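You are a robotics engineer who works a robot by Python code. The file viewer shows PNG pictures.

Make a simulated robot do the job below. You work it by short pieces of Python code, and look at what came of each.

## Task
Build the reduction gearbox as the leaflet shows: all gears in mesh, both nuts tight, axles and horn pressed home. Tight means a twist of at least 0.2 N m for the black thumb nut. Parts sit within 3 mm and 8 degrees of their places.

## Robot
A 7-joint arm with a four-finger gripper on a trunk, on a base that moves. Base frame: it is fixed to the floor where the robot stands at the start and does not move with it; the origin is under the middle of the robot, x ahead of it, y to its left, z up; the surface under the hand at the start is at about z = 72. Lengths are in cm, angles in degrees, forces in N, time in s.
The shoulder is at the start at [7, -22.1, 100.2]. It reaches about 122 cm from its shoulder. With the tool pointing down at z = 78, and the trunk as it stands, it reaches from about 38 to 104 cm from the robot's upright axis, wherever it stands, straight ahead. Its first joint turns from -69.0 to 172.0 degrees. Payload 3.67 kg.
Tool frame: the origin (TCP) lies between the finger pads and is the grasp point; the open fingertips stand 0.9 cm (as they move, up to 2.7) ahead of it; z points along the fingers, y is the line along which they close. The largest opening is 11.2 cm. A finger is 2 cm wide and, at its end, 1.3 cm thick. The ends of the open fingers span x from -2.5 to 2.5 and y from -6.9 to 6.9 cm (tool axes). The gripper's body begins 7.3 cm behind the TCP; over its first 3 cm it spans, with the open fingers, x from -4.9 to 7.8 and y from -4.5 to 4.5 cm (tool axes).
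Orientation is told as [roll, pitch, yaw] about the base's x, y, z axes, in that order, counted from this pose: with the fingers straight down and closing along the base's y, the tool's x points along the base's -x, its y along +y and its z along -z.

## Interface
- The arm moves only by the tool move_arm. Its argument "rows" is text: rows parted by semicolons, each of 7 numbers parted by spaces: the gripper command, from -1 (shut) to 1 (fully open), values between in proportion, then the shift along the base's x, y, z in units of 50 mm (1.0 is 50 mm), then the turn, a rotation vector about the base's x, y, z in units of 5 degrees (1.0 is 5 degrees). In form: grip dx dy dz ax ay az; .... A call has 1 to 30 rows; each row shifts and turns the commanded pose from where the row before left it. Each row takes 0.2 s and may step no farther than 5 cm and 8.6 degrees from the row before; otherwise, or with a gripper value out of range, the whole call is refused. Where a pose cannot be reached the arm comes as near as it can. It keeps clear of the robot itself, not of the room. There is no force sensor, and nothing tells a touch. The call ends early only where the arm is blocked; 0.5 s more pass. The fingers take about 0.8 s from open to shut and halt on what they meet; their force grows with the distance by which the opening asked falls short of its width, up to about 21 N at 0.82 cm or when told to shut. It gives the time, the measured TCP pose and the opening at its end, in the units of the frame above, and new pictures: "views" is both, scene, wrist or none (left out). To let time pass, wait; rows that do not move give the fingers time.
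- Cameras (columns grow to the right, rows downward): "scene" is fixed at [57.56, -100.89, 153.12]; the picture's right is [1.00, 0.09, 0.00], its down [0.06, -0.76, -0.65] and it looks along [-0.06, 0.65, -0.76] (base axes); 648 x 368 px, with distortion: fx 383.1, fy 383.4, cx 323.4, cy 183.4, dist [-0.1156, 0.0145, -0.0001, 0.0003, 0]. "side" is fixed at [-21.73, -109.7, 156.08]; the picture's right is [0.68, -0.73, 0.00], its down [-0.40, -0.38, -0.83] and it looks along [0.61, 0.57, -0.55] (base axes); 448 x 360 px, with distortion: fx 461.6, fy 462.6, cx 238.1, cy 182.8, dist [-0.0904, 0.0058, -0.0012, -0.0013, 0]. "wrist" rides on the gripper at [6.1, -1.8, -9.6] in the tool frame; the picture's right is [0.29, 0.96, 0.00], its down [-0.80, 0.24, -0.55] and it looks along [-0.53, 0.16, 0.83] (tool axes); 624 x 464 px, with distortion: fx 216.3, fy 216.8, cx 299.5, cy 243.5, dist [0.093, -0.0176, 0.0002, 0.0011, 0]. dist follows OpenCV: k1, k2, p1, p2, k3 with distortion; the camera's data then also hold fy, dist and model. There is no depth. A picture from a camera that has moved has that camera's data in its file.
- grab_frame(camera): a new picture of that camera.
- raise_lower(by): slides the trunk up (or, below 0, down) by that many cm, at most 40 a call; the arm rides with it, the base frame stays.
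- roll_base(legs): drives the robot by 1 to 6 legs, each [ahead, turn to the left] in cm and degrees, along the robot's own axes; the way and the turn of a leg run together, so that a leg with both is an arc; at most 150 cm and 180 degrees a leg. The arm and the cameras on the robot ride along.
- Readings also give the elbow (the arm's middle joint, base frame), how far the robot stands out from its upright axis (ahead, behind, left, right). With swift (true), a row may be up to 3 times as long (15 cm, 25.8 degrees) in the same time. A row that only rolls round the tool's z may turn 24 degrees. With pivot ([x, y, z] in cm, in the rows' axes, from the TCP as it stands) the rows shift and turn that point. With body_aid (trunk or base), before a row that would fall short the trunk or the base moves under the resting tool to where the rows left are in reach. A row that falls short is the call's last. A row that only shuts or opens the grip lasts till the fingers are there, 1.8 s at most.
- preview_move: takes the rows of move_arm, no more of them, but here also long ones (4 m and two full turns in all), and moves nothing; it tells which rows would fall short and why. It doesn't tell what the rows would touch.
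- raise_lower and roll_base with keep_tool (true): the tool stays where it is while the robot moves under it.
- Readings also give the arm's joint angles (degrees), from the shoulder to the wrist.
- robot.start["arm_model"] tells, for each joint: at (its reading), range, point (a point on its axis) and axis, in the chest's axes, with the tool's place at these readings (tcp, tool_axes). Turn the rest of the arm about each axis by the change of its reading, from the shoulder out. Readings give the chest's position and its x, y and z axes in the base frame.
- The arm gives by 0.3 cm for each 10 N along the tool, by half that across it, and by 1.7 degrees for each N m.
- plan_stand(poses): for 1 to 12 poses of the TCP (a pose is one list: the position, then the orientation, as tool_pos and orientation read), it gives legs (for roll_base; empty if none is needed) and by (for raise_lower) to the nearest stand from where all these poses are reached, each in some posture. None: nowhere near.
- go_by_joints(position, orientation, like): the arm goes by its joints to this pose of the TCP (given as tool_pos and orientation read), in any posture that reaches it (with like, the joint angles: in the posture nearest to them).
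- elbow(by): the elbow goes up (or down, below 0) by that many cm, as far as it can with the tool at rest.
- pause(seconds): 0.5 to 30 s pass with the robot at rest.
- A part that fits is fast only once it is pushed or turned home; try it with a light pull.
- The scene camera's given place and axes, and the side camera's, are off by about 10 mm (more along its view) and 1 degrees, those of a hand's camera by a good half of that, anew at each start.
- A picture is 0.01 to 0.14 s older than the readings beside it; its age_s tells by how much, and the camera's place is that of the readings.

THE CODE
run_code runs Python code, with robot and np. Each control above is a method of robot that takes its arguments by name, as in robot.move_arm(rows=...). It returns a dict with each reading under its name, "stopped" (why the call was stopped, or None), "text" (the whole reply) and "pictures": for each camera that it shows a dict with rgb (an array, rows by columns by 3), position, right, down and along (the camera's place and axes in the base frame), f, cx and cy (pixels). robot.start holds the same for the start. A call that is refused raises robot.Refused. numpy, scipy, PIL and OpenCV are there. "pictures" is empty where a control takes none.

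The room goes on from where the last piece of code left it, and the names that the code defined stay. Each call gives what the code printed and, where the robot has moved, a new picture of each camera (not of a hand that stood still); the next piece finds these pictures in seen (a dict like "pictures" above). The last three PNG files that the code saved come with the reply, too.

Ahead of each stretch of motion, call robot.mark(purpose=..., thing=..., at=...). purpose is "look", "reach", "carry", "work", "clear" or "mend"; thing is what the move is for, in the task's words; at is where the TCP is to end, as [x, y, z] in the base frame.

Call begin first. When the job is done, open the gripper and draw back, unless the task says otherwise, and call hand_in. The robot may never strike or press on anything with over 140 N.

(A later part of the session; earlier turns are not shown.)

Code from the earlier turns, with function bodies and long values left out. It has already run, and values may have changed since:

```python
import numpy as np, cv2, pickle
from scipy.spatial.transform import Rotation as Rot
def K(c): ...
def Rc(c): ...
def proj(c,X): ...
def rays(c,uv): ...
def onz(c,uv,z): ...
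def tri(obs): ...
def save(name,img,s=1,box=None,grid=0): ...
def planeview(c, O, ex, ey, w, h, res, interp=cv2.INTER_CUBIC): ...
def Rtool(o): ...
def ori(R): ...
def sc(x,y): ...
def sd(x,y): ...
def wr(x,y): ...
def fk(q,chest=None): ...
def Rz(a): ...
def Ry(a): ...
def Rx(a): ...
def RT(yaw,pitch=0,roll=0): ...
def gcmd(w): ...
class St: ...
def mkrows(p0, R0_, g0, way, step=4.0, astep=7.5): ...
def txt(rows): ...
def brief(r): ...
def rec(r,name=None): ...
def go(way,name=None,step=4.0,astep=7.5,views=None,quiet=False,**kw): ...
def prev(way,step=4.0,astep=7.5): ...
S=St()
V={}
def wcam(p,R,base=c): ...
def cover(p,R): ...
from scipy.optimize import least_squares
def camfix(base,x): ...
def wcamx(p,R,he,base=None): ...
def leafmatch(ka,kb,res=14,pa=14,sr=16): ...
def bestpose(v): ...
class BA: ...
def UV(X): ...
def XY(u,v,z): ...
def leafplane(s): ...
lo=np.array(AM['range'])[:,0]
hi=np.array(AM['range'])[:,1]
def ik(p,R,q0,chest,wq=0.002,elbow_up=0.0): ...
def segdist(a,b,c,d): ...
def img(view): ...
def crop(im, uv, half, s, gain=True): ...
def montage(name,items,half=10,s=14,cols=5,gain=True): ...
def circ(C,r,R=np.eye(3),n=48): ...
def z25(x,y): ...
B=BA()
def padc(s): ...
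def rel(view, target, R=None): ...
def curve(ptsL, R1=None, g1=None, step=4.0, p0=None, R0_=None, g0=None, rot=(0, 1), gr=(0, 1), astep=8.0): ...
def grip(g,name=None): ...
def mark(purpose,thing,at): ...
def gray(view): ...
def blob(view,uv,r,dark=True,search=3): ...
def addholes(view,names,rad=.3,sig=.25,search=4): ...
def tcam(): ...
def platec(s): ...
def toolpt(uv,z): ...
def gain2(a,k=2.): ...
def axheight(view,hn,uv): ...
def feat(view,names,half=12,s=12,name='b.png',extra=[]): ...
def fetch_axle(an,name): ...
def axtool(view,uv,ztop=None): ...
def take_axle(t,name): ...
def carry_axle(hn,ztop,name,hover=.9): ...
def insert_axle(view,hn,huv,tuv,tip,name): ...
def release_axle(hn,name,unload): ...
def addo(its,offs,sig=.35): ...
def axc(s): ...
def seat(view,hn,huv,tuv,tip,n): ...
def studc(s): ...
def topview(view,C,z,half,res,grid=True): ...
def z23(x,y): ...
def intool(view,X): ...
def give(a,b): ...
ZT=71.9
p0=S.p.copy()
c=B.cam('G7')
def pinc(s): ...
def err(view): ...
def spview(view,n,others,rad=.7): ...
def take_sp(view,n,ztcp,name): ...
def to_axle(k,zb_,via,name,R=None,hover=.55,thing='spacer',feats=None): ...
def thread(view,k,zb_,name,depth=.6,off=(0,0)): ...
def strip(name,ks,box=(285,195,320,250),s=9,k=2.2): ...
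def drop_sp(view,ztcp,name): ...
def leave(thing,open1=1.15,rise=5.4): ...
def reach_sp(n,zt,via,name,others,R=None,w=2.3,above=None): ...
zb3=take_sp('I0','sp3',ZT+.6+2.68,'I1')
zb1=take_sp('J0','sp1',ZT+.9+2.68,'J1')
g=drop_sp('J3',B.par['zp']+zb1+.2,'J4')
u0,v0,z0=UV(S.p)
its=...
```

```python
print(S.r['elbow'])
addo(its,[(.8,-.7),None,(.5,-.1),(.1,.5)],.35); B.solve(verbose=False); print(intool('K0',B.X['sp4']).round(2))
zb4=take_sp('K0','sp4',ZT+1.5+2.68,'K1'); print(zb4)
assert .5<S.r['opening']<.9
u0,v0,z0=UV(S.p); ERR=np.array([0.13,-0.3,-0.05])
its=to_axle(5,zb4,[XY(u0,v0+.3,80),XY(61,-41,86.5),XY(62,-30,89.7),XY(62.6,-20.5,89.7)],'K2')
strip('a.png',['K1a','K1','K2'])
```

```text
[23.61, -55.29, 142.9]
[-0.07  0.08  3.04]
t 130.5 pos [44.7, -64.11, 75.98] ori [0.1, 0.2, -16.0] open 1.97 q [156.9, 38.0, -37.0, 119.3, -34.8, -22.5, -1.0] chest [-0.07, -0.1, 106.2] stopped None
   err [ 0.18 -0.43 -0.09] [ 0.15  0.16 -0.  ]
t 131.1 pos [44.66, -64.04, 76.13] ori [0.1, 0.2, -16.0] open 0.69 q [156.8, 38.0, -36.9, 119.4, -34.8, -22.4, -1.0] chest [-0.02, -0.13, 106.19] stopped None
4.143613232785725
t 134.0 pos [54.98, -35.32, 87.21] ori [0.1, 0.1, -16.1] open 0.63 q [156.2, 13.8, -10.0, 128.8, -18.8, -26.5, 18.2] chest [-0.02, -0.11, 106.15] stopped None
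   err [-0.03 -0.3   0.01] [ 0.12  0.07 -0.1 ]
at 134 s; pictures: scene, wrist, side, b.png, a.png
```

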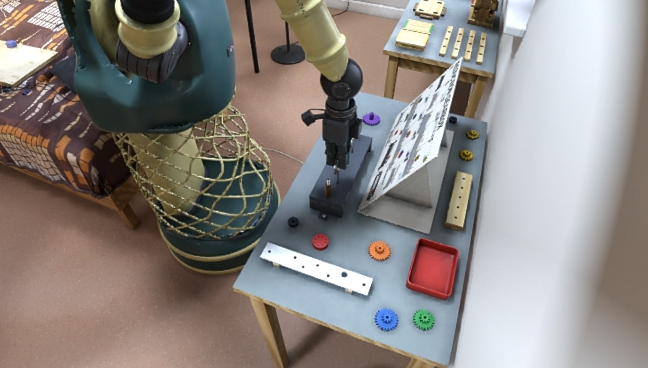

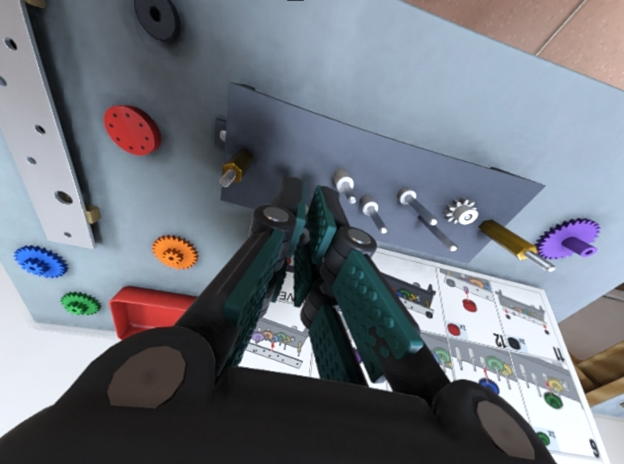

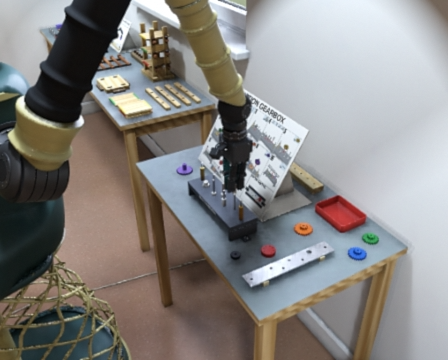

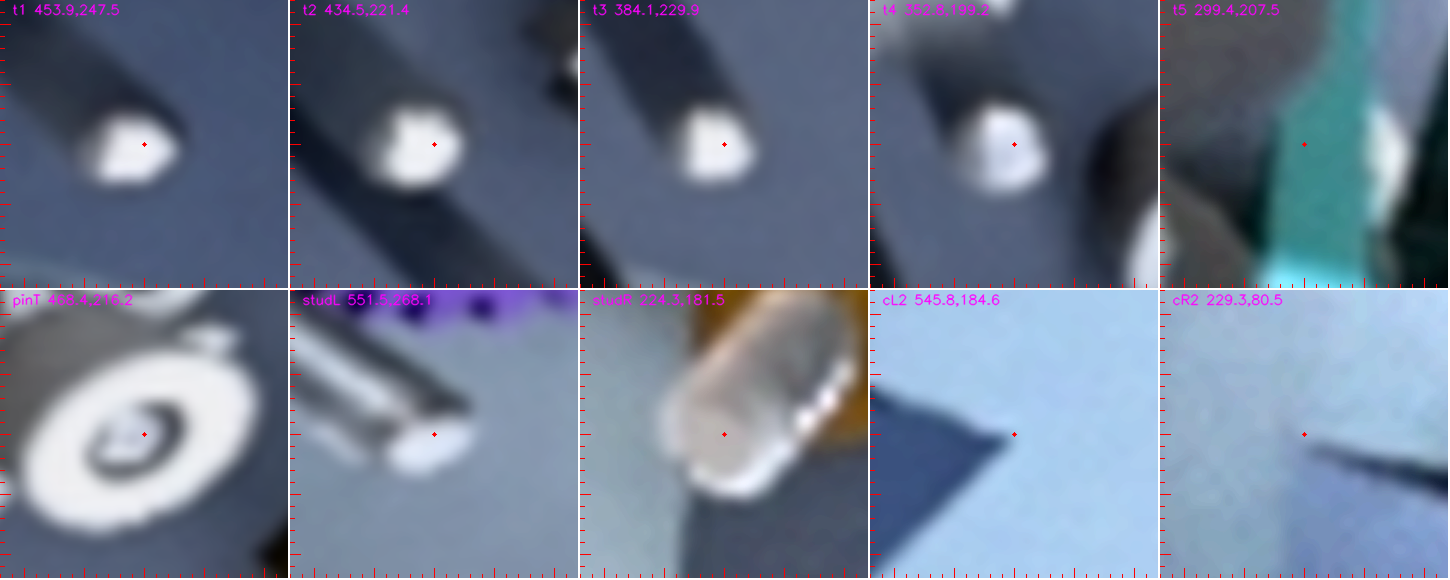

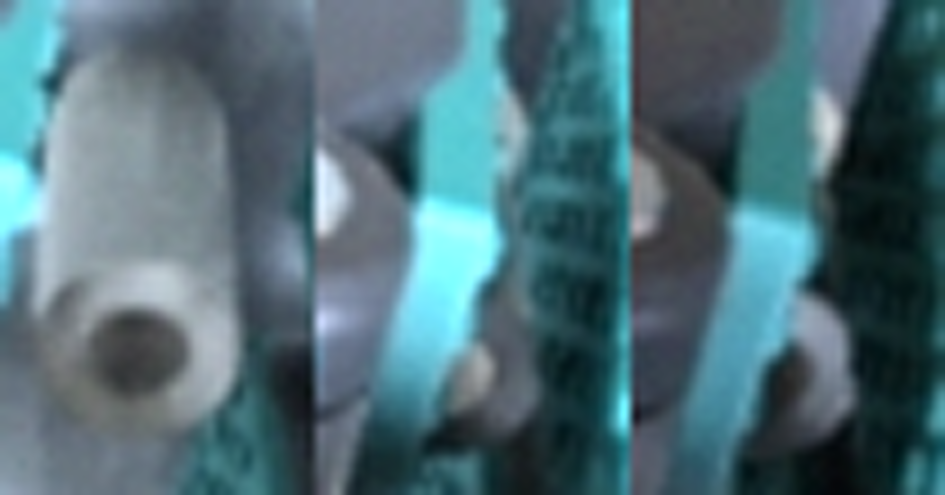

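```python
addo(its,[(-.7,.5),(-1.1,.4),(-.6,.35),(-.7,.6),None,(-.7,.6),(-.35,.8),(-.5,.6),(-.1,.6),None],.4); B.solve(verbose=False)
g=thread('K2',5,zb4,'K3',depth=.8); assert abs(g[2])<.17
g=drop_sp('K3',B.par['zp']+zb4+.2,'K4'); assert abs(g[2])<.2
strip('a.png',['K2','K3','K4'])
p0=S.p.copy(); mark('clear','spacer',p0+[0,0,6])
r=go([(None,None,gcmd(1.15)),(None,None,None),(p0+[0,0,3],None,None,3),(p0+[0,0,6],None,gcmd(2.6),3)],'K5')
c=B.cam('K5')
its=feat('K5',['t1','t2','t3','t4','t5','pinT','studL','studR','cL2','cR2'])
ov=[]
for k in range(2,6):
    X=B.X['h%d'%k]; ov.append(('s%d'%k,'K5',proj(c,X+[0,0,.41*(k-1)])[0],[proj(c,circ(X,.65)),proj(c,circ(X+[0,0,.82*(k-1)],.65))]))
montage('c.png',ov,half=20,s=9)
```

```text
axle in tool [-0.14  0.05  4.72] [-0.03  0.04 -0.01 -0.05  0.02  0.01]
t 135.3 pos [55.28, -35.39, 86.42] ori [0.0, 0.3, -16.1] open 0.63 q [154.9, 13.7, -9.8, 128.4, -18.8, -26.0, 18.3] chest [0.02, 0.09, 106.15] stopped None
   err [ 0.12 -0.38  0.59] [ 0.08  0.29 -0.1 ]
give [0.12 0.07 0.6 ]
Traceback (most recent call last):
  File "code73", line 3, in <module>
    g=thread('K2',5,zb4,'K3',depth=.8); assert abs(g[2])<.17
                                               ^^^^^^^^^^^^^
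AssertionError
at 135 s; pictures: scene, wrist, side
```

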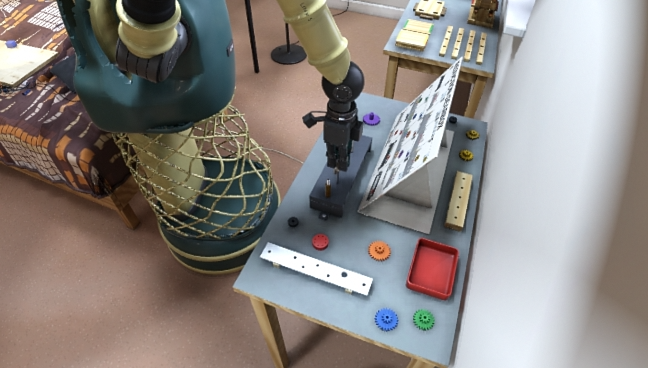

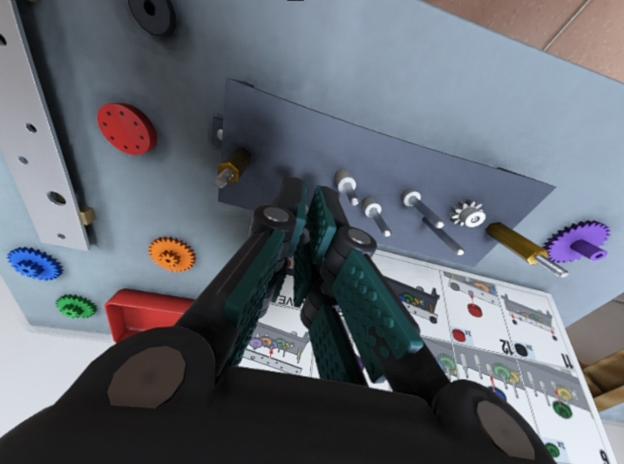

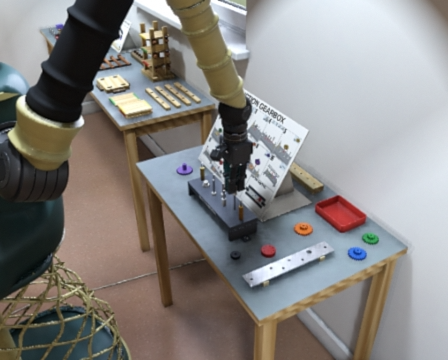

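```python
its=feat('K3',['t1','t2','t3','t4','t5','pinT','studL','studR','cL2','cR2'])
tc=tcam(); ov=[]
for k,zb_,L in[('J2',zb1,2.46),('K1a',zb4,3.28),('K1',zb4,3.28),('K2',zb4,3.28),('K3',zb4,3.28)]:
    ov.append((k,k,(299,220),[proj(tc,circ([0,0,zb_],.65)),proj(tc,circ([0,0,zb_-L],.65)),proj(tc,circ([0,0,zb_-L],.33))]))
montage('a.png',ov,half=27,s=9,cols=3)
c=B.cam('side'); c2=B.cam('scene'); X=B.X['t5']
montage('c.png',[('side',seen['side']['rgb'],proj(c,X)[0]),('scene',seen['scene']['rgb'],proj(c2,X)[0])],half=14,s=22)
```

```text
at 135 s; pictures: b.png, a.png, c.png
```

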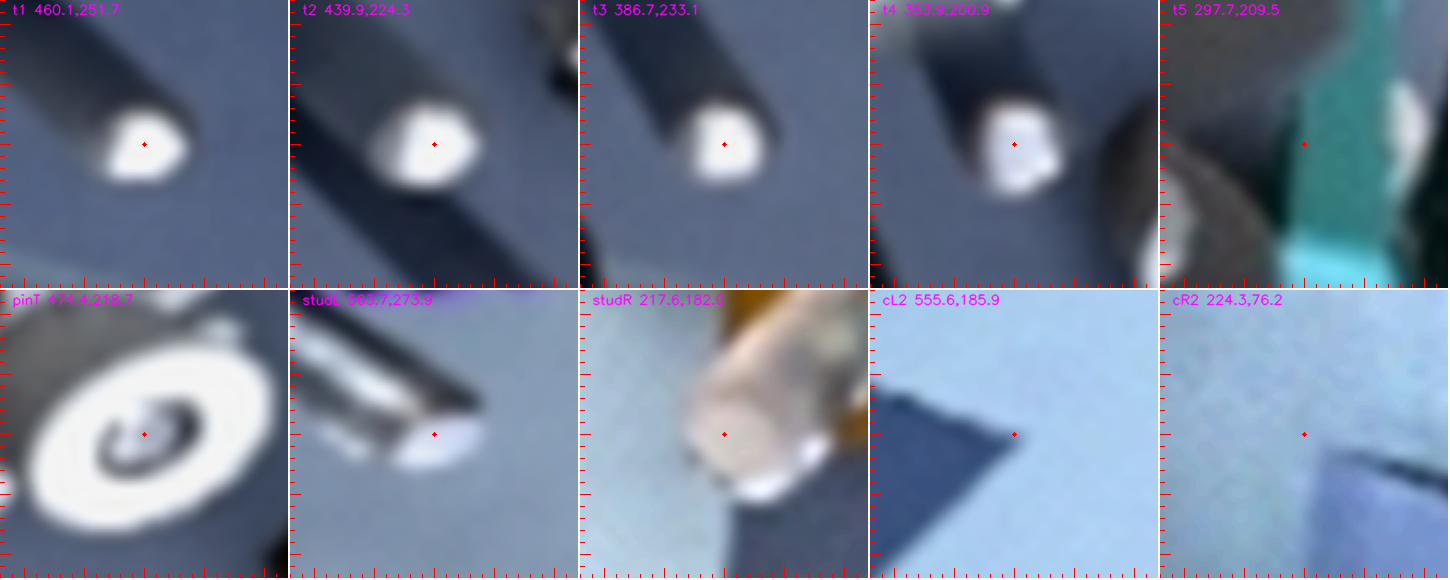

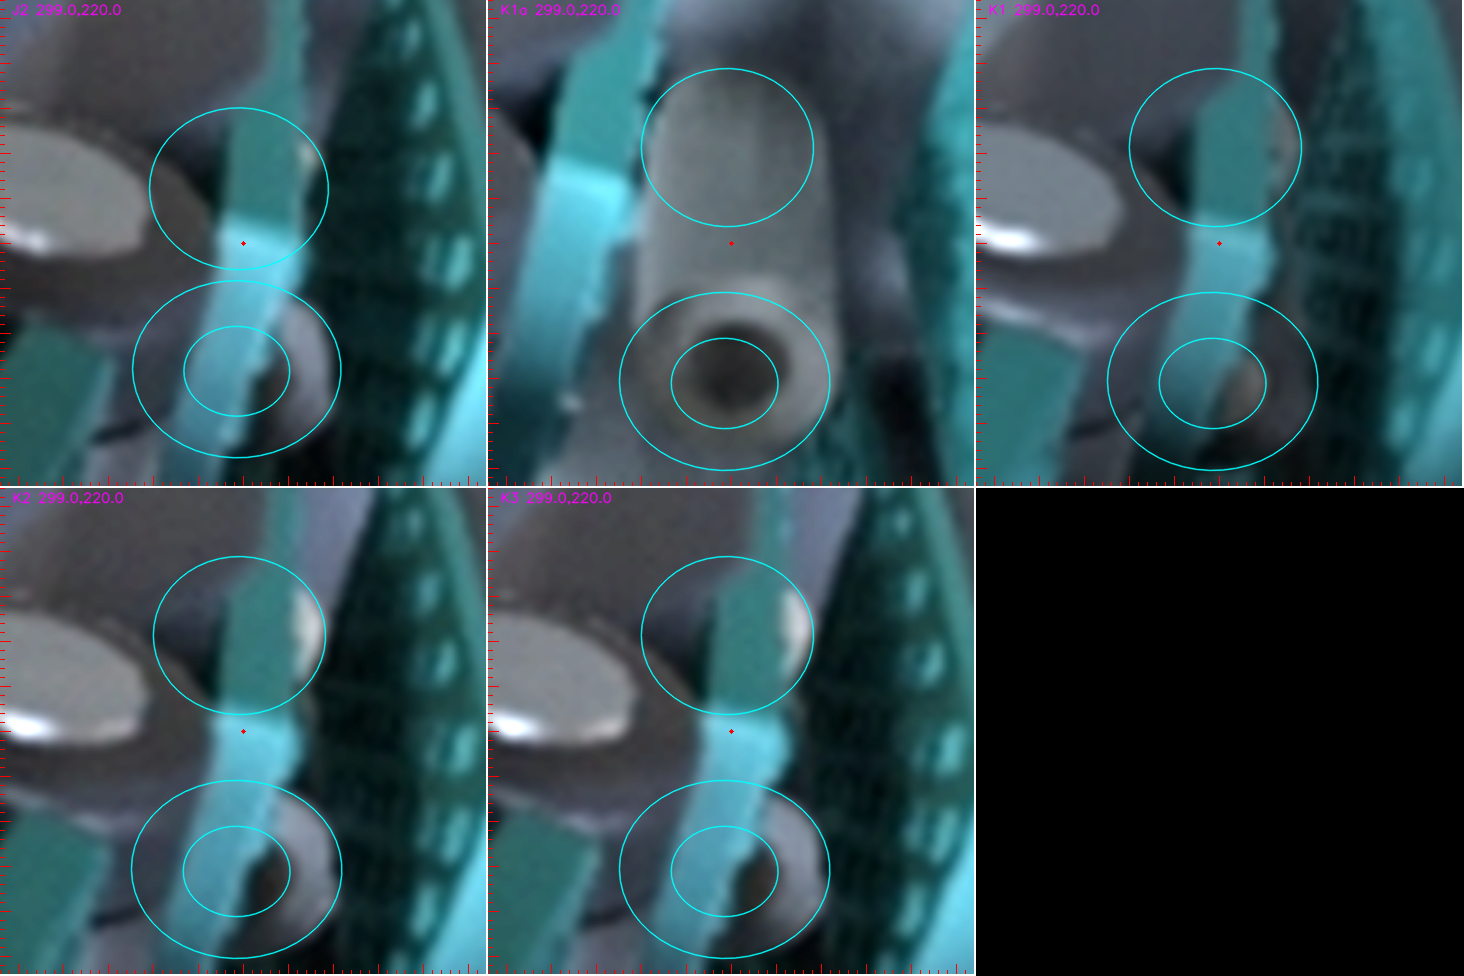

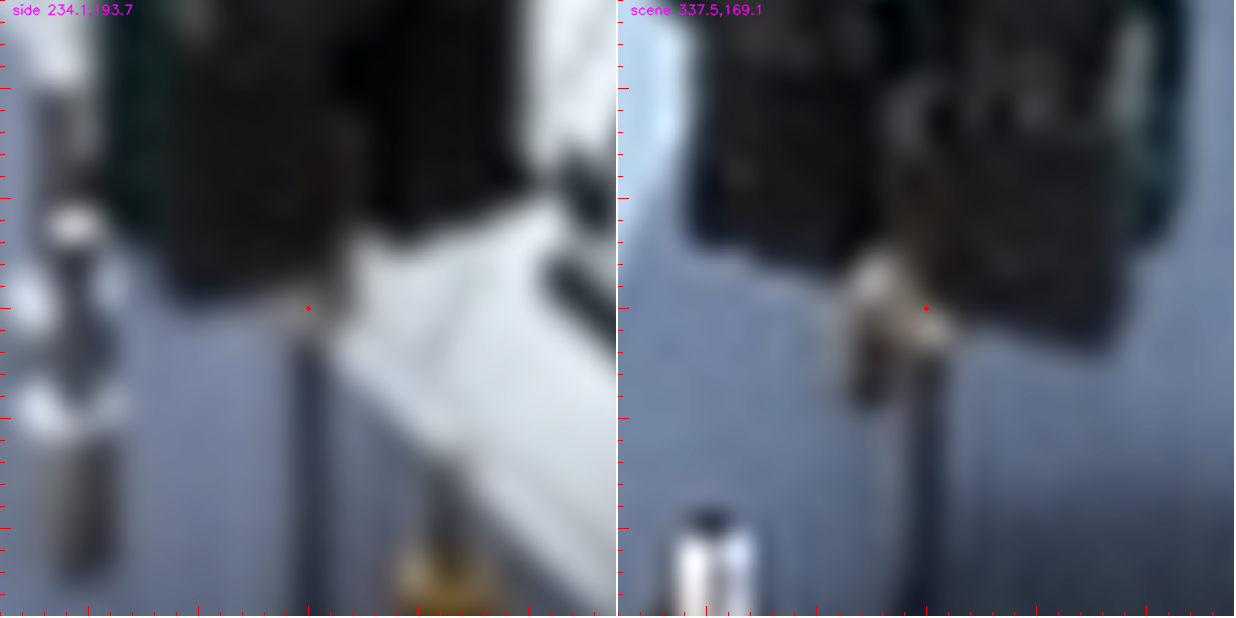

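```python
addo(its,[(.1,.2),(.2,.25),(.2,.15),(.4,.5),None,(.4,.3),(.6,.6),(.5,.5),(.9,.3),(1.3,1.3)],.4); B.solve(verbose=False)
for k in('H2','I2','J2','K2','K3'): print(k,intool(k,B.X['t%d'%{'H':2,'I':3,'J':4,'K':5}[k[0]]]).round(2),ori(B.pose(k)[1]).round(2))
B.show('t'); B.show('h'); print(zb4)
```

```text
H2 [ 0.03 -0.06  3.43] [ -0.28  -0.03 -16.11]
I2 [ 0.1  -0.09  3.9 ] [  0.09  -0.04 -16.13]
J2 [-0.03  0.05  4.07] [ -0.06   0.19 -15.99]
K2 [-0.14  0.05  4.72] [  0.05   0.18 -16.08]
K3 [ 0.05 -0.05  3.97] [ -0.19   0.38 -16.09]
t1 [ 58.47 -23.45  82.42] [0.02 0.03 0.07] uv [62.7 -6.4 82.4]
t2 [ 56.18 -25.71  82.47] [0.02 0.02 0.07] uv [61.1 -9.2 82.5]
t3 [ 56.9  -29.02  82.48] [0.02 0.02 0.07] uv [ 62.7 -12.2  82.5]
t4 [ 54.5  -31.68  82.47] [0.02 0.02 0.07] uv [ 61.1 -15.4  82.5]
t5 [ 55.14 -35.32  82.46] [0.02 0.02 0.07] uv [ 62.7 -18.8  82.5]
tableNL [55.38 14.13 71.94] [0.08 0.36 0.22] uv [49.3 28.8 71.9]
tableNR [ 33.26 -64.49  71.42] [0.09 0.12 0.2 ] uv [ 49.7 -52.8  71.4]
h1 [ 58.47 -23.45  77.15] [0.02 0.03 0.07] uv [62.7 -6.4 77.1]
h2 [ 56.18 -25.7   77.15] [0.02 0.02 0.07] uv [61.1 -9.2 77.2]
h3 [ 56.91 -29.01  77.15] [0.02 0.02 0.07] uv [ 62.7 -12.2  77.1]
h4 [ 54.51 -31.68  77.15] [0.02 0.02 0.07] uv [ 61.1 -15.4  77.1]
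h5 [ 55.15 -35.32  77.15] [0.02 0.02 0.07] uv [ 62.7 -18.8  77.1]
horn [ 52.23 -50.97  73.35] [0.03 0.04 0.14] uv [ 64.3 -34.6  73.3]
4.143613232785725
at 135 s; pictures: none, as the robot has not moved
```

```python
mark('mend','spacer',[*B.X['t5'][:2],B.par['zp']+zb4+.2])
d=S.R@np.array([.05,-.05,0]); p0=S.p.copy()
r=go([(p0+d*.5+[0,0,.55],None,None),(p0+d+[0,0,.55],None,None),(None,None,None),(p0+d+[0,0,.2],None,None,.18)],'K3b')
print('give',give('K3b','K2'))
its=feat('K3b',['t1','t2','t3','t4','t5','pinT','studL','studR','cL2','cR2'])
```

```text
t 136.6 pos [55.1, -35.34, 85.86] ori [-0.1, 0.4, -16.1] open 0.63 q [154.6, 13.8, -9.9, 128.5, -18.8, -25.5, 18.2] chest [0.05, -0.02, 106.14] stopped None
   err [-0.   -0.3  -0.17] [ 0.01  0.41 -0.1 ]
give [ 0.07  0.01 -0.08]
at 137 s; pictures: scene, wrist, side, b.png
```

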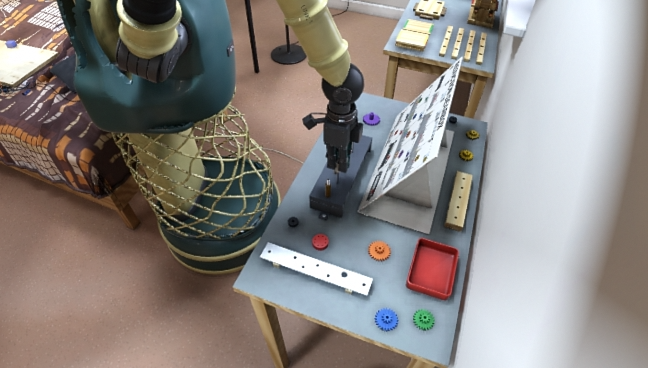

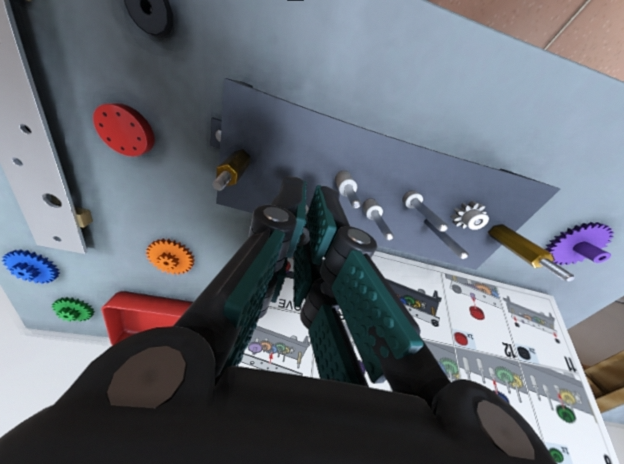

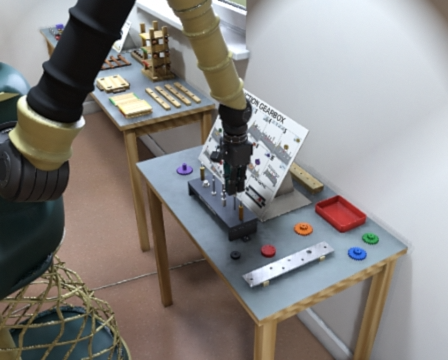

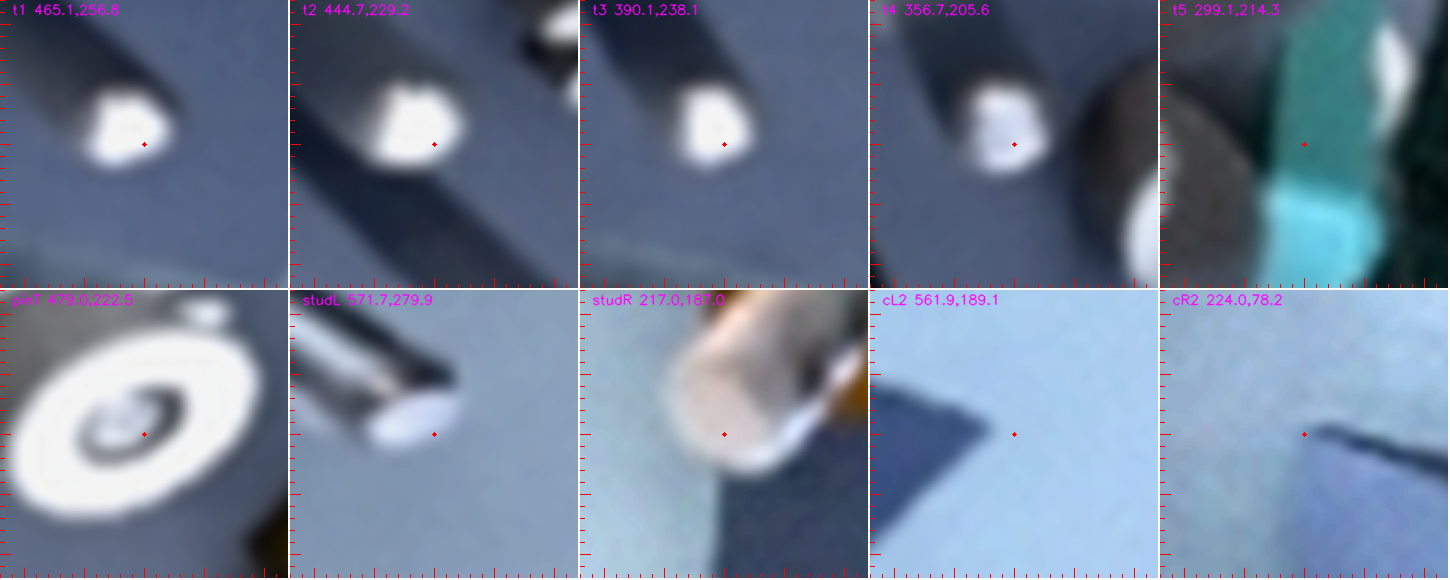

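```python
addo(its,[(-1.1,-1.3),(-1.3,-1.4),(-.8,-1.4),(-.6,-1.2),None,(-1.0,-.75),(-1.6,-1.3),(0,-1.3),(-1.7,-.3),(.4,-.7)],.4); B.solve(verbose=False)
print(intool('K3b',B.X['t5']).round(2))
mark('carry','spacer',[*B.X['t5'][:2],B.par['zp']+zb4+.2])
g=drop_sp('K3b',B.par['zp']+zb4+.25,'K4'); assert abs(g[2])<.25
p0=S.p.copy(); mark('clear','spacer',p0+[0,0,6])
r=go([(None,None,gcmd(1.15)),(None,None,None),(p0+[0,0,3],None,None,3),(p0+[0,0,6],None,gcmd(2.6),3)],'K5')
c=B.cam('K5')
its=feat('K5',['t1','t2','t3','t4','t5','pinT','studL','studR','cL2','cR2'])
ov=[]
for k in range(2,6):
    X=B.X['h%d'%k]; ov.append(('s%d'%k,'K5',proj(c,X+[0,0,.41*(k-1)])[0],[proj(c,circ(X,.65)),proj(c,circ(X+[0,0,.82*(k-1)],.65))]))
montage('c.png',ov,half=20,s=9)
```

```text
[0.03 0.   3.56]
t 137.8 pos [55.07, -35.28, 81.62] ori [0.0, 0.3, -16.1] open 0.63 q [149.5, 13.5, -10.0, 128.7, -19.0, -19.8, 18.5] chest [0.07, -0.04, 106.14] stopped None
   err [-0.03 -0.24  0.07] [ 0.08  0.29 -0.1 ]
give [-0.03  0.07  0.07]
t 139.5 pos [55.24, -35.31, 87.56] ori [0.0, 0.3, -16.1] open 2.59 q [156.4, 13.7, -9.8, 128.5, -18.8, -27.1, 18.3] chest [0.03, -0.03, 106.14] stopped None
   err [ 0.14 -0.27  0.01] [ 0.08  0.29 -0.1 ]
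at 140 s; pictures: scene, wrist, side, b.png, c.png
```

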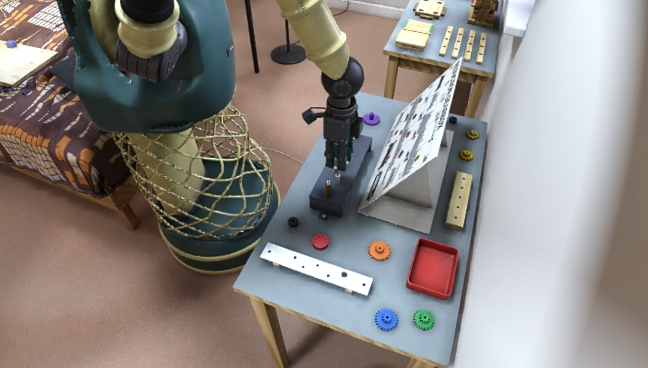

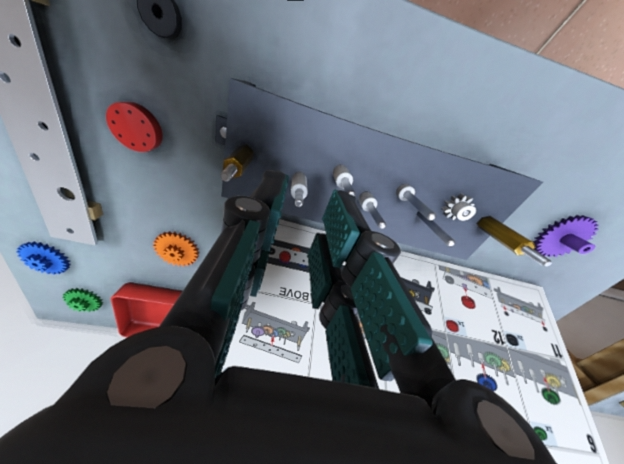

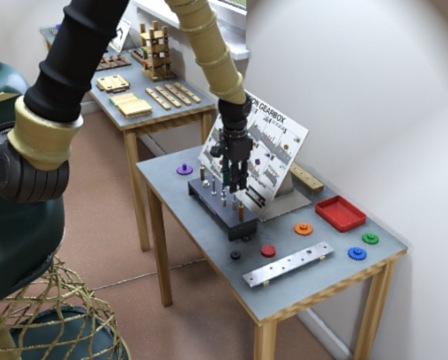

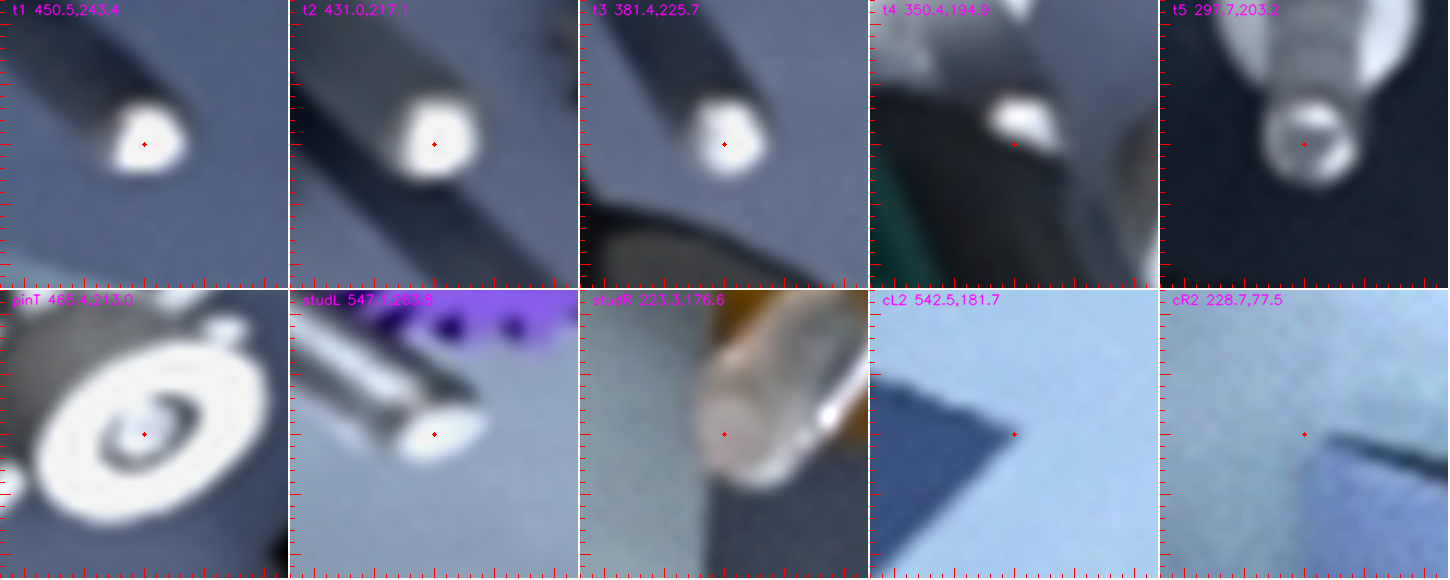

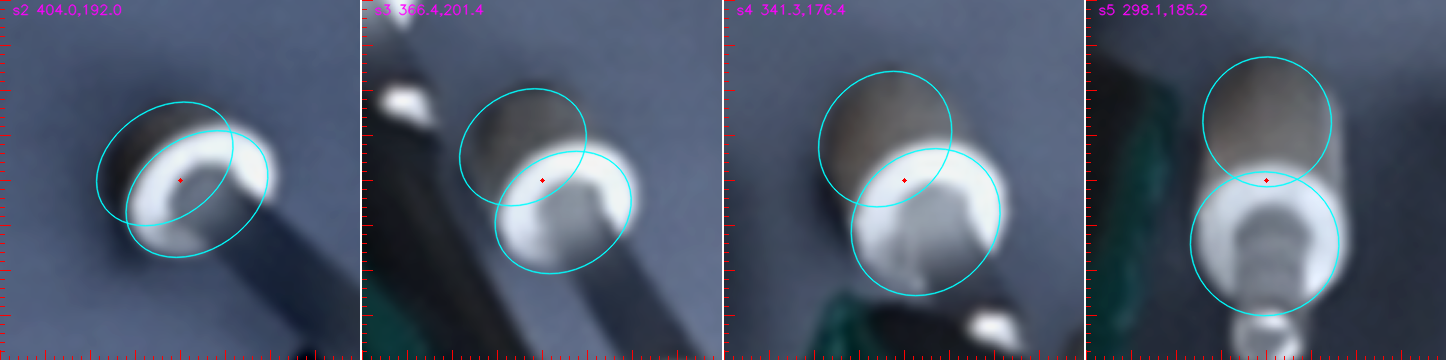

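```python
addo(its,[(.3,-.4),(.4,-.4),(.4,-.3),None,(.4,0),(.55,-.1),(.7,-.15),(.6,0),(.9,0),None],.4); B.solve(verbose=False)
lib8=r'''
from scipy.ndimage import map_coordinates
def ringsample(view,C,rs,n=360,cam=None,R=None):
    c=B.cam(view) if cam is None else cam; a=np.arange(n)*2*np.pi/n; R=np.eye(3) if R is None else R
    out=[]
    for r_ in rs:
        X=np.array(C)+r_*(np.cos(a)[:,None]*R[:,0]+np.sin(a)[:,None]*R[:,1]); uv=proj(c,X)
        out.append(np.stack([map_coordinates(img(view)[:,:,k].astype(float),[uv[:,1],uv[:,0]],order=3,mode='constant') for k in range(3)],1))
    return np.array(out)
def polar(view,C,r0,r1,cam=None,n=720,h=70,R=None):
    im=ringsample(view,C,np.linspace(r1,r0,h),n,cam,R); im=np.clip(im/np.percentile(im,99.5)*250,0,255).astype(np.uint8); return np.ascontiguousarray(im)
def phase(view,C,rs,N,arc=None,ch=None,cam=None,R=None):
    s=ringsample(view,C,rs,720,cam,R).mean(0); s=s.sum(1) if ch is None else s@np.array(ch,float)
    a=np.arange(720)*.5
    from scipy.ndimage import uniform_filter1d
    s=s-uniform_filter1d(s,int(round(720/N)),mode='wrap')
    w=np.ones(720) if arc is None else np.sin(np.pi*np.clip(((a-arc[0])%360)/((arc[1]-arc[0])%360),0,1))**.5
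    w=np.nan_to_num(w); z=(s*w*np.exp(1j*np.radians(N*a))).sum()/w.sum()
    return (np.degrees(np.angle(z))/N)%(360/N),abs(z)
def top2(view,C,half,res,cam=None):
    # picture from above in base axes: x right, y up
    c=B.cam(view) if cam is None else dict(cam); c['rgb']=img(view)
    im=planeview(c,np.array(C)+[-half,half,0],[1,0,0],[0,-1,0],2*half,2*half,res)
    return np.ascontiguousarray(np.clip(im/np.percentile(im,99.7)*250,0,255).astype(np.uint8))
def teeth(im,res,N,ph,r0,r1,col=(255,0,0)):
    m=im.shape[0]/2
    for i in range(N):
        a=np.radians(ph+360/N*i); f=lambda r_:(int((m+r_*res*np.cos(a))*16),int((m-r_*res*np.sin(a))*16)); cv2.line(im,f(r0),f(r1),col,1,cv2.LINE_AA,4)
    return im
'''
open('lib8.py','w').write(lib8); exec(lib8)
def spec(view,C,rs,lo=8,hi=36,ch=None):
    A=np.array([phase(view,C,rs,N,ch=ch)[1] for N in range(lo,hi)]); o=np.argsort(-A)[:3]; return [(int(i+lo),round(A[i],1),round(phase(view,C,rs,i+lo,ch=ch)[0],1)) for i in o]
zp=B.par['zp']; PC=np.array([*B.X['motor'][:2],zp+.8])
for v in('G7','H2','I2','J2','K2','K5'): print('white',v,spec(v,PC,[.95,1.0,1.05]))
for v in('A0','C0','D0','E0'):
    print('yA',v,spec(v,B.X['yA'],[1.0,1.1]),spec(v,B.X['yA']-[0,0,.85],[1.95,2.05],lo=15))
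print('yB',spec('A0',B.X['yB']+[0,0,0],[1.0,1.1]),spec('A0',B.X['yB']-[0,0,.85],[1.95,2.05],lo=15))
for n,rw,vs in[('green',2.25,('start','G0','J2','K2')),('blue',2.5,('start','G0','J2','K2')),('orange',2.65,('start','H2','J2','K2'))]:
    for v in vs: print(n,v,spec(v,B.X[n],[.95,1.05]),spec(v,B.X[n]-[0,0,.85],[rw-.05,rw+.05],lo=15))
for v in('A0','G4','H0','H1'): print('purple',v,spec(v,[*B.X['purple'][:2],ZT+.8],[2.75,2.85],lo=15))
P=[B.X['motor']]+[B.X['h%d'%k] for k in range(1,6)]
print([round(np.linalg.norm((b-a)[:2]),3) for a,b in zip(P,P[1:])],[round(np.degrees(np.arctan2(*(b-a)[1::-1])),1) for a,b in zip(P,P[1:])])
tl=[top2('G7',PC,1.8,80),top2('K5',PC,1.8,80),top2('C0',B.X['yA'],1.8,80),top2('D0',B.X['yA']-[0,0,.85],3,48),top2('A0',B.X['yA']-[0,0,.85],3,48)]
save('a.png',np.hstack(tl))
```

```text
white G7 [(10, np.float64(44.9), np.float64(34.4)), (11, np.float64(20.0), np.float64(14.7)), (12, np.float64(8.9), np.float64(22.7))]
white H2 [(10, np.float64(56.8), np.float64(33.9)), (11, np.float64(28.2), np.float64(16.9)), (8, np.float64(19.3), np.float64(10.9))]
white I2 [(10, np.float64(67.7), np.float64(34.2)), (11, np.float64(58.4), np.float64(19.2)), (8, np.float64(26.8), np.float64(7.9))]
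white J2 [(11, np.float64(70.5), np.float64(18.9)), (10, np.float64(70.2), np.float64(34.4)), (8, np.float64(19.7), np.float64(9.1))]
white K2 [(11, np.float64(74.8), np.float64(20.7)), (10, np.float64(59.2), np.float64(32.8)), (8, np.float64(21.5), np.float64(6.6))]
white K5 [(11, np.float64(82.8), np.float64(20.6)), (10, np.float64(64.7), np.float64(33.2)), (8, np.float64(22.0), np.float64(6.2))]
yA A0 [(10, np.float64(17.1), np.float64(26.6)), (9, np.float64(9.9), np.float64(1.3)), (8, np.float64(5.7), np.float64(2.9))] [(20, np.float64(19.3), np.float64(7.4)), (17, np.float64(5.1), np.float64(20.7)), (19, np.float64(4.9), np.float64(13.1))]
yA C0 [(10, np.float64(49.5), np.float64(25.3)), (12, np.float64(14.3), np.float64(3.8)), (9, np.float64(12.4), np.float64(39.0))] [(21, np.float64(17.7), np.float64(1.5)), (19, np.float64(13.1), np.float64(16.7)), (20, np.float64(10.7), np.float64(9.4))]
yA D0 [(10, np.float64(41.9), np.float64(25.4)), (9, np.float64(14.7), np.float64(38.2)), (12, np.float64(13.0), np.float64(4.9))] [(20, np.float64(29.0), np.float64(7.5)), (21, np.float64(17.3), np.float64(1.8)), (23, np.float64(11.3), np.float64(10.3))]
yA E0 [(10, np.float64(39.1), np.float64(25.0)), (12, np.float64(10.5), np.float64(4.2)), (8, np.float64(10.4), np.float64(36.4))] [(20, np.float64(28.5), np.float64(7.3)), (21, np.float64(13.9), np.float64(1.4)), (22, np.float64(11.7), np.float64(13.7))]
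yB [(10, np.float64(7.8), np.float64(9.2)), (9, np.float64(7.2), np.float64(25.3)), (8, np.float64(3.4), np.float64(41.7))] [(20, np.float64(5.4), np.float64(8.3)), (18, np.float64(4.0), np.float64(8.1)), (15, np.float64(3.9), np.float64(22.9))]
green start [(10, np.float64(21.9), np.float64(29.6)), (9, np.float64(18.2), np.float64(19.6)), (11, np.float64(8.9), np.float64(7.9))] [(22, np.float64(15.4), np.float64(16.3)), (21, np.float64(14.9), np.float64(11.0)), (23, np.float64(12.6), np.float64(5.7))]
green G0 [(10, np.float64(33.0), np.float64(28.2)), (9, np.float64(29.8), np.float64(17.6)), (11, np.float64(14.0), np.float64(6.8))] [(22, np.float64(23.6), np.float64(16.0)), (23, np.float64(20.4), np.float64(5.9)), (21, np.float64(16.7), np.float64(9.6))]
green J2 [(9, np.float64(18.1), np.float64(18.0)), (10, np.float64(16.5), np.float64(28.4)), (11, np.float64(12.9), np.float64(6.8))] [(23, np.float64(16.0), np.float64(5.0)), (22, np.float64(10.8), np.float64(15.1)), (24, np.float64(9.3), np.float64(10.5))]
green K2 [(9, np.float64(24.5), np.float64(18.9)), (8, np.float64(7.6), np.float64(7.0)), (10, np.float64(6.6), np.float64(33.8))] [(21, np.float64(17.9), np.float64(10.6)), (23, np.float64(11.7), np.float64(7.1)), (22, np.float64(8.8), np.float64(0.5))]
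blue start [(10, np.float64(27.5), np.float64(20.7)), (9, np.float64(21.3), np.float64(11.4)), (11, np.float64(8.4), np.float64(31.4))] [(23, np.float64(17.3), np.float64(10.5)), (24, np.float64(15.1), np.float64(0.2)), (25, np.float64(13.9), np.float64(4.8))]
blue G0 [(10, np.float64(43.4), np.float64(20.0)), (9, np.float64(29.9), np.float64(8.5)), (11, np.float64(12.5), np.float64(30.4))] [(24, np.float64(24.9), np.float64(14.2)), (25, np.float64(23.8), np.float64(4.5)), (23, np.float64(21.6), np.float64(9.3))]
blue J2 [(10, np.float64(25.3), np.float64(18.6)), (9, np.float64(23.3), np.float64(13.8)), (12, np.float64(17.3), np.float64(8.7))] [(24, np.float64(14.2), np.float64(14.4)), (26, np.float64(13.5), np.float64(8.6)), (23, np.float64(11.4), np.float64(11.2))]
blue K2 [(9, np.float64(28.0), np.float64(8.7)), (10, np.float64(13.6), np.float64(28.0)), (8, np.float64(11.5), np.float64(41.9))] [(23, np.float64(20.7), np.float64(10.0)), (25, np.float64(14.0), np.float64(5.7)), (21, np.float64(9.5), np.float64(7.1))]
orange start [(10, np.float64(28.4), np.float64(18.8)), (11, np.float64(12.3), np.float64(25.2)), (9, np.float64(9.6), np.float64(8.1))] [(26, np.float64(23.6), np.float64(5.3)), (27, np.float64(9.8), np.float64(8.5)), (25, np.float64(7.3), np.float64(0.4))]
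orange H2 [(11, np.float64(24.0), np.float64(26.5)), (10, np.float64(23.8), np.float64(18.0)), (12, np.float64(14.0), np.float64(4.3))] [(27, np.float64(27.3), np.float64(8.8)), (28, np.float64(21.5), np.float64(0.1)), (26, np.float64(14.2), np.float64(4.5))]
orange J2 [(11, np.float64(25.6), np.float64(26.9)), (10, np.float64(20.3), np.float64(17.6)), (8, np.float64(12.9), np.float64(16.4))] [(27, np.float64(26.9), np.float64(9.0)), (28, np.float64(20.5), np.float64(0.6)), (26, np.float64(15.4), np.float64(4.6))]
orange K2 [(10, np.float64(31.5), np.float64(18.4)), (11, np.float64(16.0), np.float64(27.3)), (9, np.float64(13.6), np.float64(5.2))] [(26, np.float64(27.5), np.float64(4.9)), (27, np.float64(22.8), np.float64(9.5)), (28, np.float64(11.2), np.float64(1.5))]
purple A0 [(27, np.float64(29.4), np.float64(10.5)), (28, np.float64(27.7), np.float64(7.5)), (29, np.float64(16.7), np.float64(4.6))]
purple G4 [(27, np.float64(27.4), np.float64(10.7)), (28, np.float64(23.2), np.float64(5.9)), (29, np.float64(15.0), np.float64(1.1))]
purple H0 [(27, np.float64(30.1), np.float64(10.2)), (28, np.float64(24.4), np.float64(5.2)), (29, np.float64(13.8), np.float64(0.5))]
purple H1 [(28, np.float64(38.1), np.float64(4.4)), (29, np.float64(27.8), np.float64(11.9)), (27, np.float64(26.7), np.float64(9.5))]
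[np.float64(2.981), np.float64(3.208), np.float64(3.391), np.float64(3.595), np.float64(3.694)] [np.float64(-73.8), np.float64(-135.6), np.float64(-77.6), np.float64(-132.0), np.float64(-80.1)]
at 140 s; pictures: a.png
```

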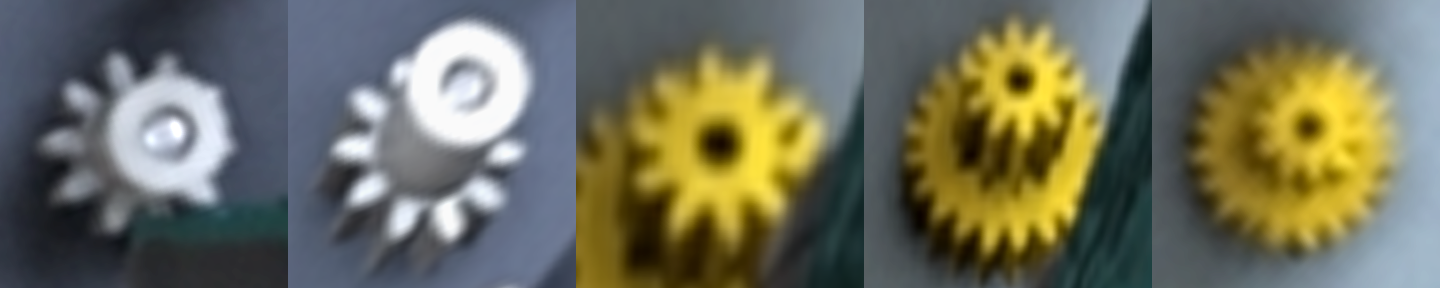

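```python
for v,uv in[('A2',(249,20)),('A2',(239,150)),('A1',(261,10)),('A1',(243,170))]:
    print(v,'floor strip edge',UV(onz(B.cam(v),uv,0)[0]).round(1))
for v,uv in[('A2',(259.5,20)),('A2',(240.5,170)),('A1',(271,10))]:
    print(v,'table edge',UV(onz(B.cam(v),uv,ZT)[0]).round(1))
LT0=XY(84.9,20.4,98.4); LT1=XY(84.9,-21.9,98.4); LB0=XY(69.5,19.9,72.3)
def armclear(pt):
    # smallest gap of forearm and wrist ball to the leaflet's top and left edges
    s=np.linspace(0,45,91); d=(pt[3]-pt[5]); d/=np.linalg.norm(d); A=pt[5]+s[:,None]*d
    rad=np.interp(s,[0,3,6,8,9,14,16,45],[4.2,4.0,4.4,4.4,4.2,5.1,5.1,6.])
    E=np.vstack([LT0+np.linspace(0,1,120)[:,None]*(LT1-LT0),LT0+np.linspace(0,1,60)[:,None]*(LB0-LT0)])
    return (np.linalg.norm(A[:,None]-E[None],axis=2).min(1)-rad).min()
def ik2(p,R,q0,chest,q2):
    def f(q):
        t,Rt,pt=fk(q,chest); return np.r_[(t-p)*3,Rot.from_matrix(Rt@R.T).as_rotvec(degrees=True),(q[1]-q2)*.2,(q-q0)*.001]
    s=least_squares(f,np.clip(q0,lo+.1,hi-.1),bounds=(lo,hi)); t,Rt,pt=fk(s.x,chest); return s.x,np.linalg.norm(t-p),pt
q0=V['A3']['q']
for yaw in(61.3,-118.7):
  R=RT(yaw); p=np.array([*B.X['yA'][:2],ZT+1+2.66])-1.8*R[:,0]
  for dz in(6,16,26):
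    ch=(np.array([0,-.07,100.14+dz]),np.eye(3)); out=[]
    for q2 in(-20,-10,0,10,20):
        qq=q0.copy(); qq[6]+=0 if yaw>0 else 180
        q,e,pt=ik2(p,R,qq,ch,q2); out.append('q2 %.0f gap %.1f'%(q[1],armclear(pt)))
    print(yaw,dz,out)
for k in('A3','C0'): print(k,armclear(fk(V[k]['q'],V[k]['chest'])[2]),V[k]['q'])
print(S.r['joint angles'])
```

```text
A2 floor strip edge [114.4 -16.2   0. ]
A2 floor strip edge [113.2  18.9   0. ]
A1 floor strip edge [112.5 -20.8   0. ]
A1 floor strip edge [111.7  29.1   0. ]
A2 table edge [99.3 -8.8 71.9]
A2 table edge [99.3  0.5 71.9]
A1 table edge [ 99.3 -11.2  71.9]
61.3 6 ['q2 -20 gap -0.0', 'q2 -10 gap 0.7', 'q2 -0 gap 1.0', 'q2 10 gap 0.9', 'q2 20 gap -0.4']
61.3 16 ['q2 -20 gap 0.5', 'q2 -10 gap 1.3', 'q2 -0 gap 1.6', 'q2 10 gap 1.5', 'q2 20 gap 0.3']
61.3 26 ['q2 -20 gap 0.8', 'q2 -10 gap 1.6', 'q2 -0 gap 1.9', 'q2 10 gap 1.8', 'q2 20 gap 0.1']
-118.7 6 ['q2 -20 gap -0.3', 'q2 -10 gap 0.4', 'q2 0 gap 0.7', 'q2 10 gap 0.7', 'q2 20 gap 0.2']
-118.7 16 ['q2 -20 gap 0.3', 'q2 -10 gap 1.0', 'q2 0 gap 1.3', 'q2 10 gap 1.3', 'q2 20 gap 0.8']
-118.7 26 ['q2 -20 gap 0.5', 'q2 -10 gap 1.3', 'q2 0 gap 1.6', 'q2 10 gap 1.6', 'q2 20 gap 1.0']
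A3 4.13696758928576 [122.5   8.4   7.   75.2 -13.6 -48.3 -68.1]
C0 3.993331459018533 [123.5  11.    6.3  77.1 -15.4 -47.3 -69.1]
[156.4, 13.7, -9.8, 128.5, -18.8, -27.1, 18.3]
at 140 s; pictures: none, as the robot has not moved
```

```python
def best(p,R,ch,q7add=0,q2s=(-22,-15,-8,0,8,15)):
    out=[]
    for q2 in q2s:
        qq=q0.copy(); qq[6]=np.clip(-68+q7add,-170,170)
        q,e,pt=ik2(p,R,qq,ch,q2); out.append((round(armclear(pt),1) if e<.05 else -99,round(q[1]),round(q[3]),round(q[5])))
    return out
for dx,dy in[(0,0),(8,0),(12,0),(10,10),(10,20),(5,25)]:
  for dz in(6,20):
    ch=(np.array([dx,dy-.07,100.14+dz]),np.eye(3))
    R=RT(61.3); a=best(np.array([*B.X['yA'][:2],ZT+3.66])-1.8*R[:,0],R,ch)
    R=RT(74); b=best(np.array([*B.X['nut'][:2],ZT+2.9]),R,ch)
    R=RT(-16); c_=best(B.X['h5']+[0,0,5],R,ch,80,(0,)); d_=best(np.array([*B.X['nut1'][:2],ZT+2.9]),R,ch,80,(20,)); e_=best(np.array([*B.X['green'][:2],ZT+3.6]),RT(74),ch,0,(30,))
    print(dx,dy,dz,'yA',[x[0] for x in a],'nut',[x[0] for x in b],'h5',c_[0][2:],'nut1',d_[0],'green',e_[0])
```

```text
0 0 6 yA [np.float64(-0.2), np.float64(0.4), np.float64(0.7), np.float64(1.0), np.float64(1.0), np.float64(0.5)] nut [np.float64(-0.8), np.float64(-1.3), np.float64(-1.8), np.float64(-2.4), np.float64(-3.2), np.float64(-4.1)] h5 (129, -21) nut1 (np.float64(26.7), 20, 135, -6) green (np.float64(16.6), 30, 75, -45)
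0 0 20 yA [np.float64(0.5), np.float64(1.1), np.float64(1.5), np.float64(1.8), np.float64(1.7), np.float64(1.3)] nut [np.float64(-0.7), np.float64(-1.0), np.float64(-1.5), np.float64(-2.1), np.float64(-2.9), np.float64(-4.2)] h5 (126, -14) nut1 (np.float64(26.3), 20, 129, 9) green (np.float64(16.6), 30, 69, -39)
8 0 6 yA [np.float64(1.1), np.float64(1.6), np.float64(2.0), np.float64(2.2), np.float64(2.3), np.float64(2.3)] nut [np.float64(-0.5), np.float64(-0.9), np.float64(-1.3), np.float64(-1.8), np.float64(-2.4), np.float64(-2.9)] h5 (139, -16) nut1 (np.float64(26.8), 20, 143, 3) green (np.float64(16.7), 30, 87, -38)
8 0 20 yA [np.float64(2.0), np.float64(2.5), np.float64(2.8), np.float64(3.0), np.float64(3.1), np.float64(3.0)] nut [np.float64(-0.2), np.float64(-0.6), np.float64(-0.9), np.float64(-1.4), np.float64(-2.0), np.float64(-2.6)] h5 (135, 15) nut1 (np.float64(24.6), 20, 136, 19) green (np.float64(16.7), 30, 82, -31)
12 0 6 yA [np.float64(1.7), np.float64(2.1), np.float64(2.5), np.float64(2.7), np.float64(2.9), np.float64(2.9)] nut [np.float64(-0.4), np.float64(-0.7), np.float64(-1.1), np.float64(-1.5), np.float64(-2.0), np.float64(-2.4)] h5 (143, -14) nut1 (-99, 20, 144, -6) green (np.float64(16.8), 30, 93, -35)
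12 0 20 yA [np.float64(2.5), np.float64(3.0), np.float64(3.3), np.float64(3.5), np.float64(3.6), np.float64(3.6)] nut [np.float64(-0.1), np.float64(-0.3), np.float64(-0.6), np.float64(-1.1), np.float64(-1.6), np.float64(-2.0)] h5 (140, 18) nut1 (np.float64(23.1), 20, 139, 25) green (np.float64(16.8), 30, 88, -28)
10 10 6 yA [np.float64(1.0), np.float64(1.6), np.float64(2.0), np.float64(2.2), np.float64(2.4), np.float64(2.4)] nut [np.float64(0.3), np.float64(-0.1), np.float64(-0.4), np.float64(-0.9), np.float64(-1.5), np.float64(-2.0)] h5 (136, -24) nut1 (np.float64(26.4), 20, 136, -15) green (np.float64(13.5), 30, 78, -44)
10 10 20 yA [np.float64(1.8), np.float64(2.4), np.float64(2.8), np.float64(3.0), np.float64(3.2), np.float64(3.2)] nut [np.float64(0.5), np.float64(0.2), np.float64(-0.1), np.float64(-0.5), np.float64(-1.0), np.float64(-1.6)] h5 (132, 27) nut1 (np.float64(23.5), 20, 130, 27) green (np.float64(13.5), 30, 73, -40)
10 20 6 yA [np.float64(0.1), np.float64(1.0), np.float64(1.6), np.float64(1.9), np.float64(2.1), np.float64(2.1)] nut [np.float64(0.8), np.float64(0.6), np.float64(0.2), np.float64(-0.2), np.float64(-0.7), np.float64(-1.3)] h5 (128, -37) nut1 (np.float64(25.8), 20, 125, -28) green (np.float64(8.6), 30, 62, -58)
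10 20 20 yA [np.float64(0.8), np.float64(1.8), np.float64(2.3), np.float64(2.7), np.float64(2.9), np.float64(2.9)] nut [np.float64(0.9), np.float64(0.7), np.float64(0.5), np.float64(0.1), np.float64(-0.4), np.float64(-0.9)] h5 (125, -42) nut1 (np.float64(22.9), 20, 120, -38) green (np.float64(8.6), 30, 56, -56)
5 25 6 yA [np.float64(-2.8), np.float64(-0.4), np.float64(0.5), np.float64(1.0), np.float64(1.2), np.float64(1.2)] nut [np.float64(0.9), np.float64(0.7), np.float64(0.4), np.float64(-0.0), np.float64(-0.6), np.float64(-1.1)] h5 (118, -45) nut1 (np.float64(26.1), 20, 116, -34) green (np.float64(5.2), 30, 40, -78)
5 25 20 yA [np.float64(-3.1), np.float64(0.2), np.float64(1.1), np.float64(1.7), np.float64(2.0), np.float64(2.0)] nut [np.float64(0.9), np.float64(0.8), np.float64(0.6), np.float64(0.2), np.float64(-0.3), np.float64(-0.8)] h5 (115, -48) nut1 (np.float64(24.2), 20, 111, -40) green (np.float64(6.9), 32, 29, -81)
at 140 s; pictures: none, as the robot has not moved
```

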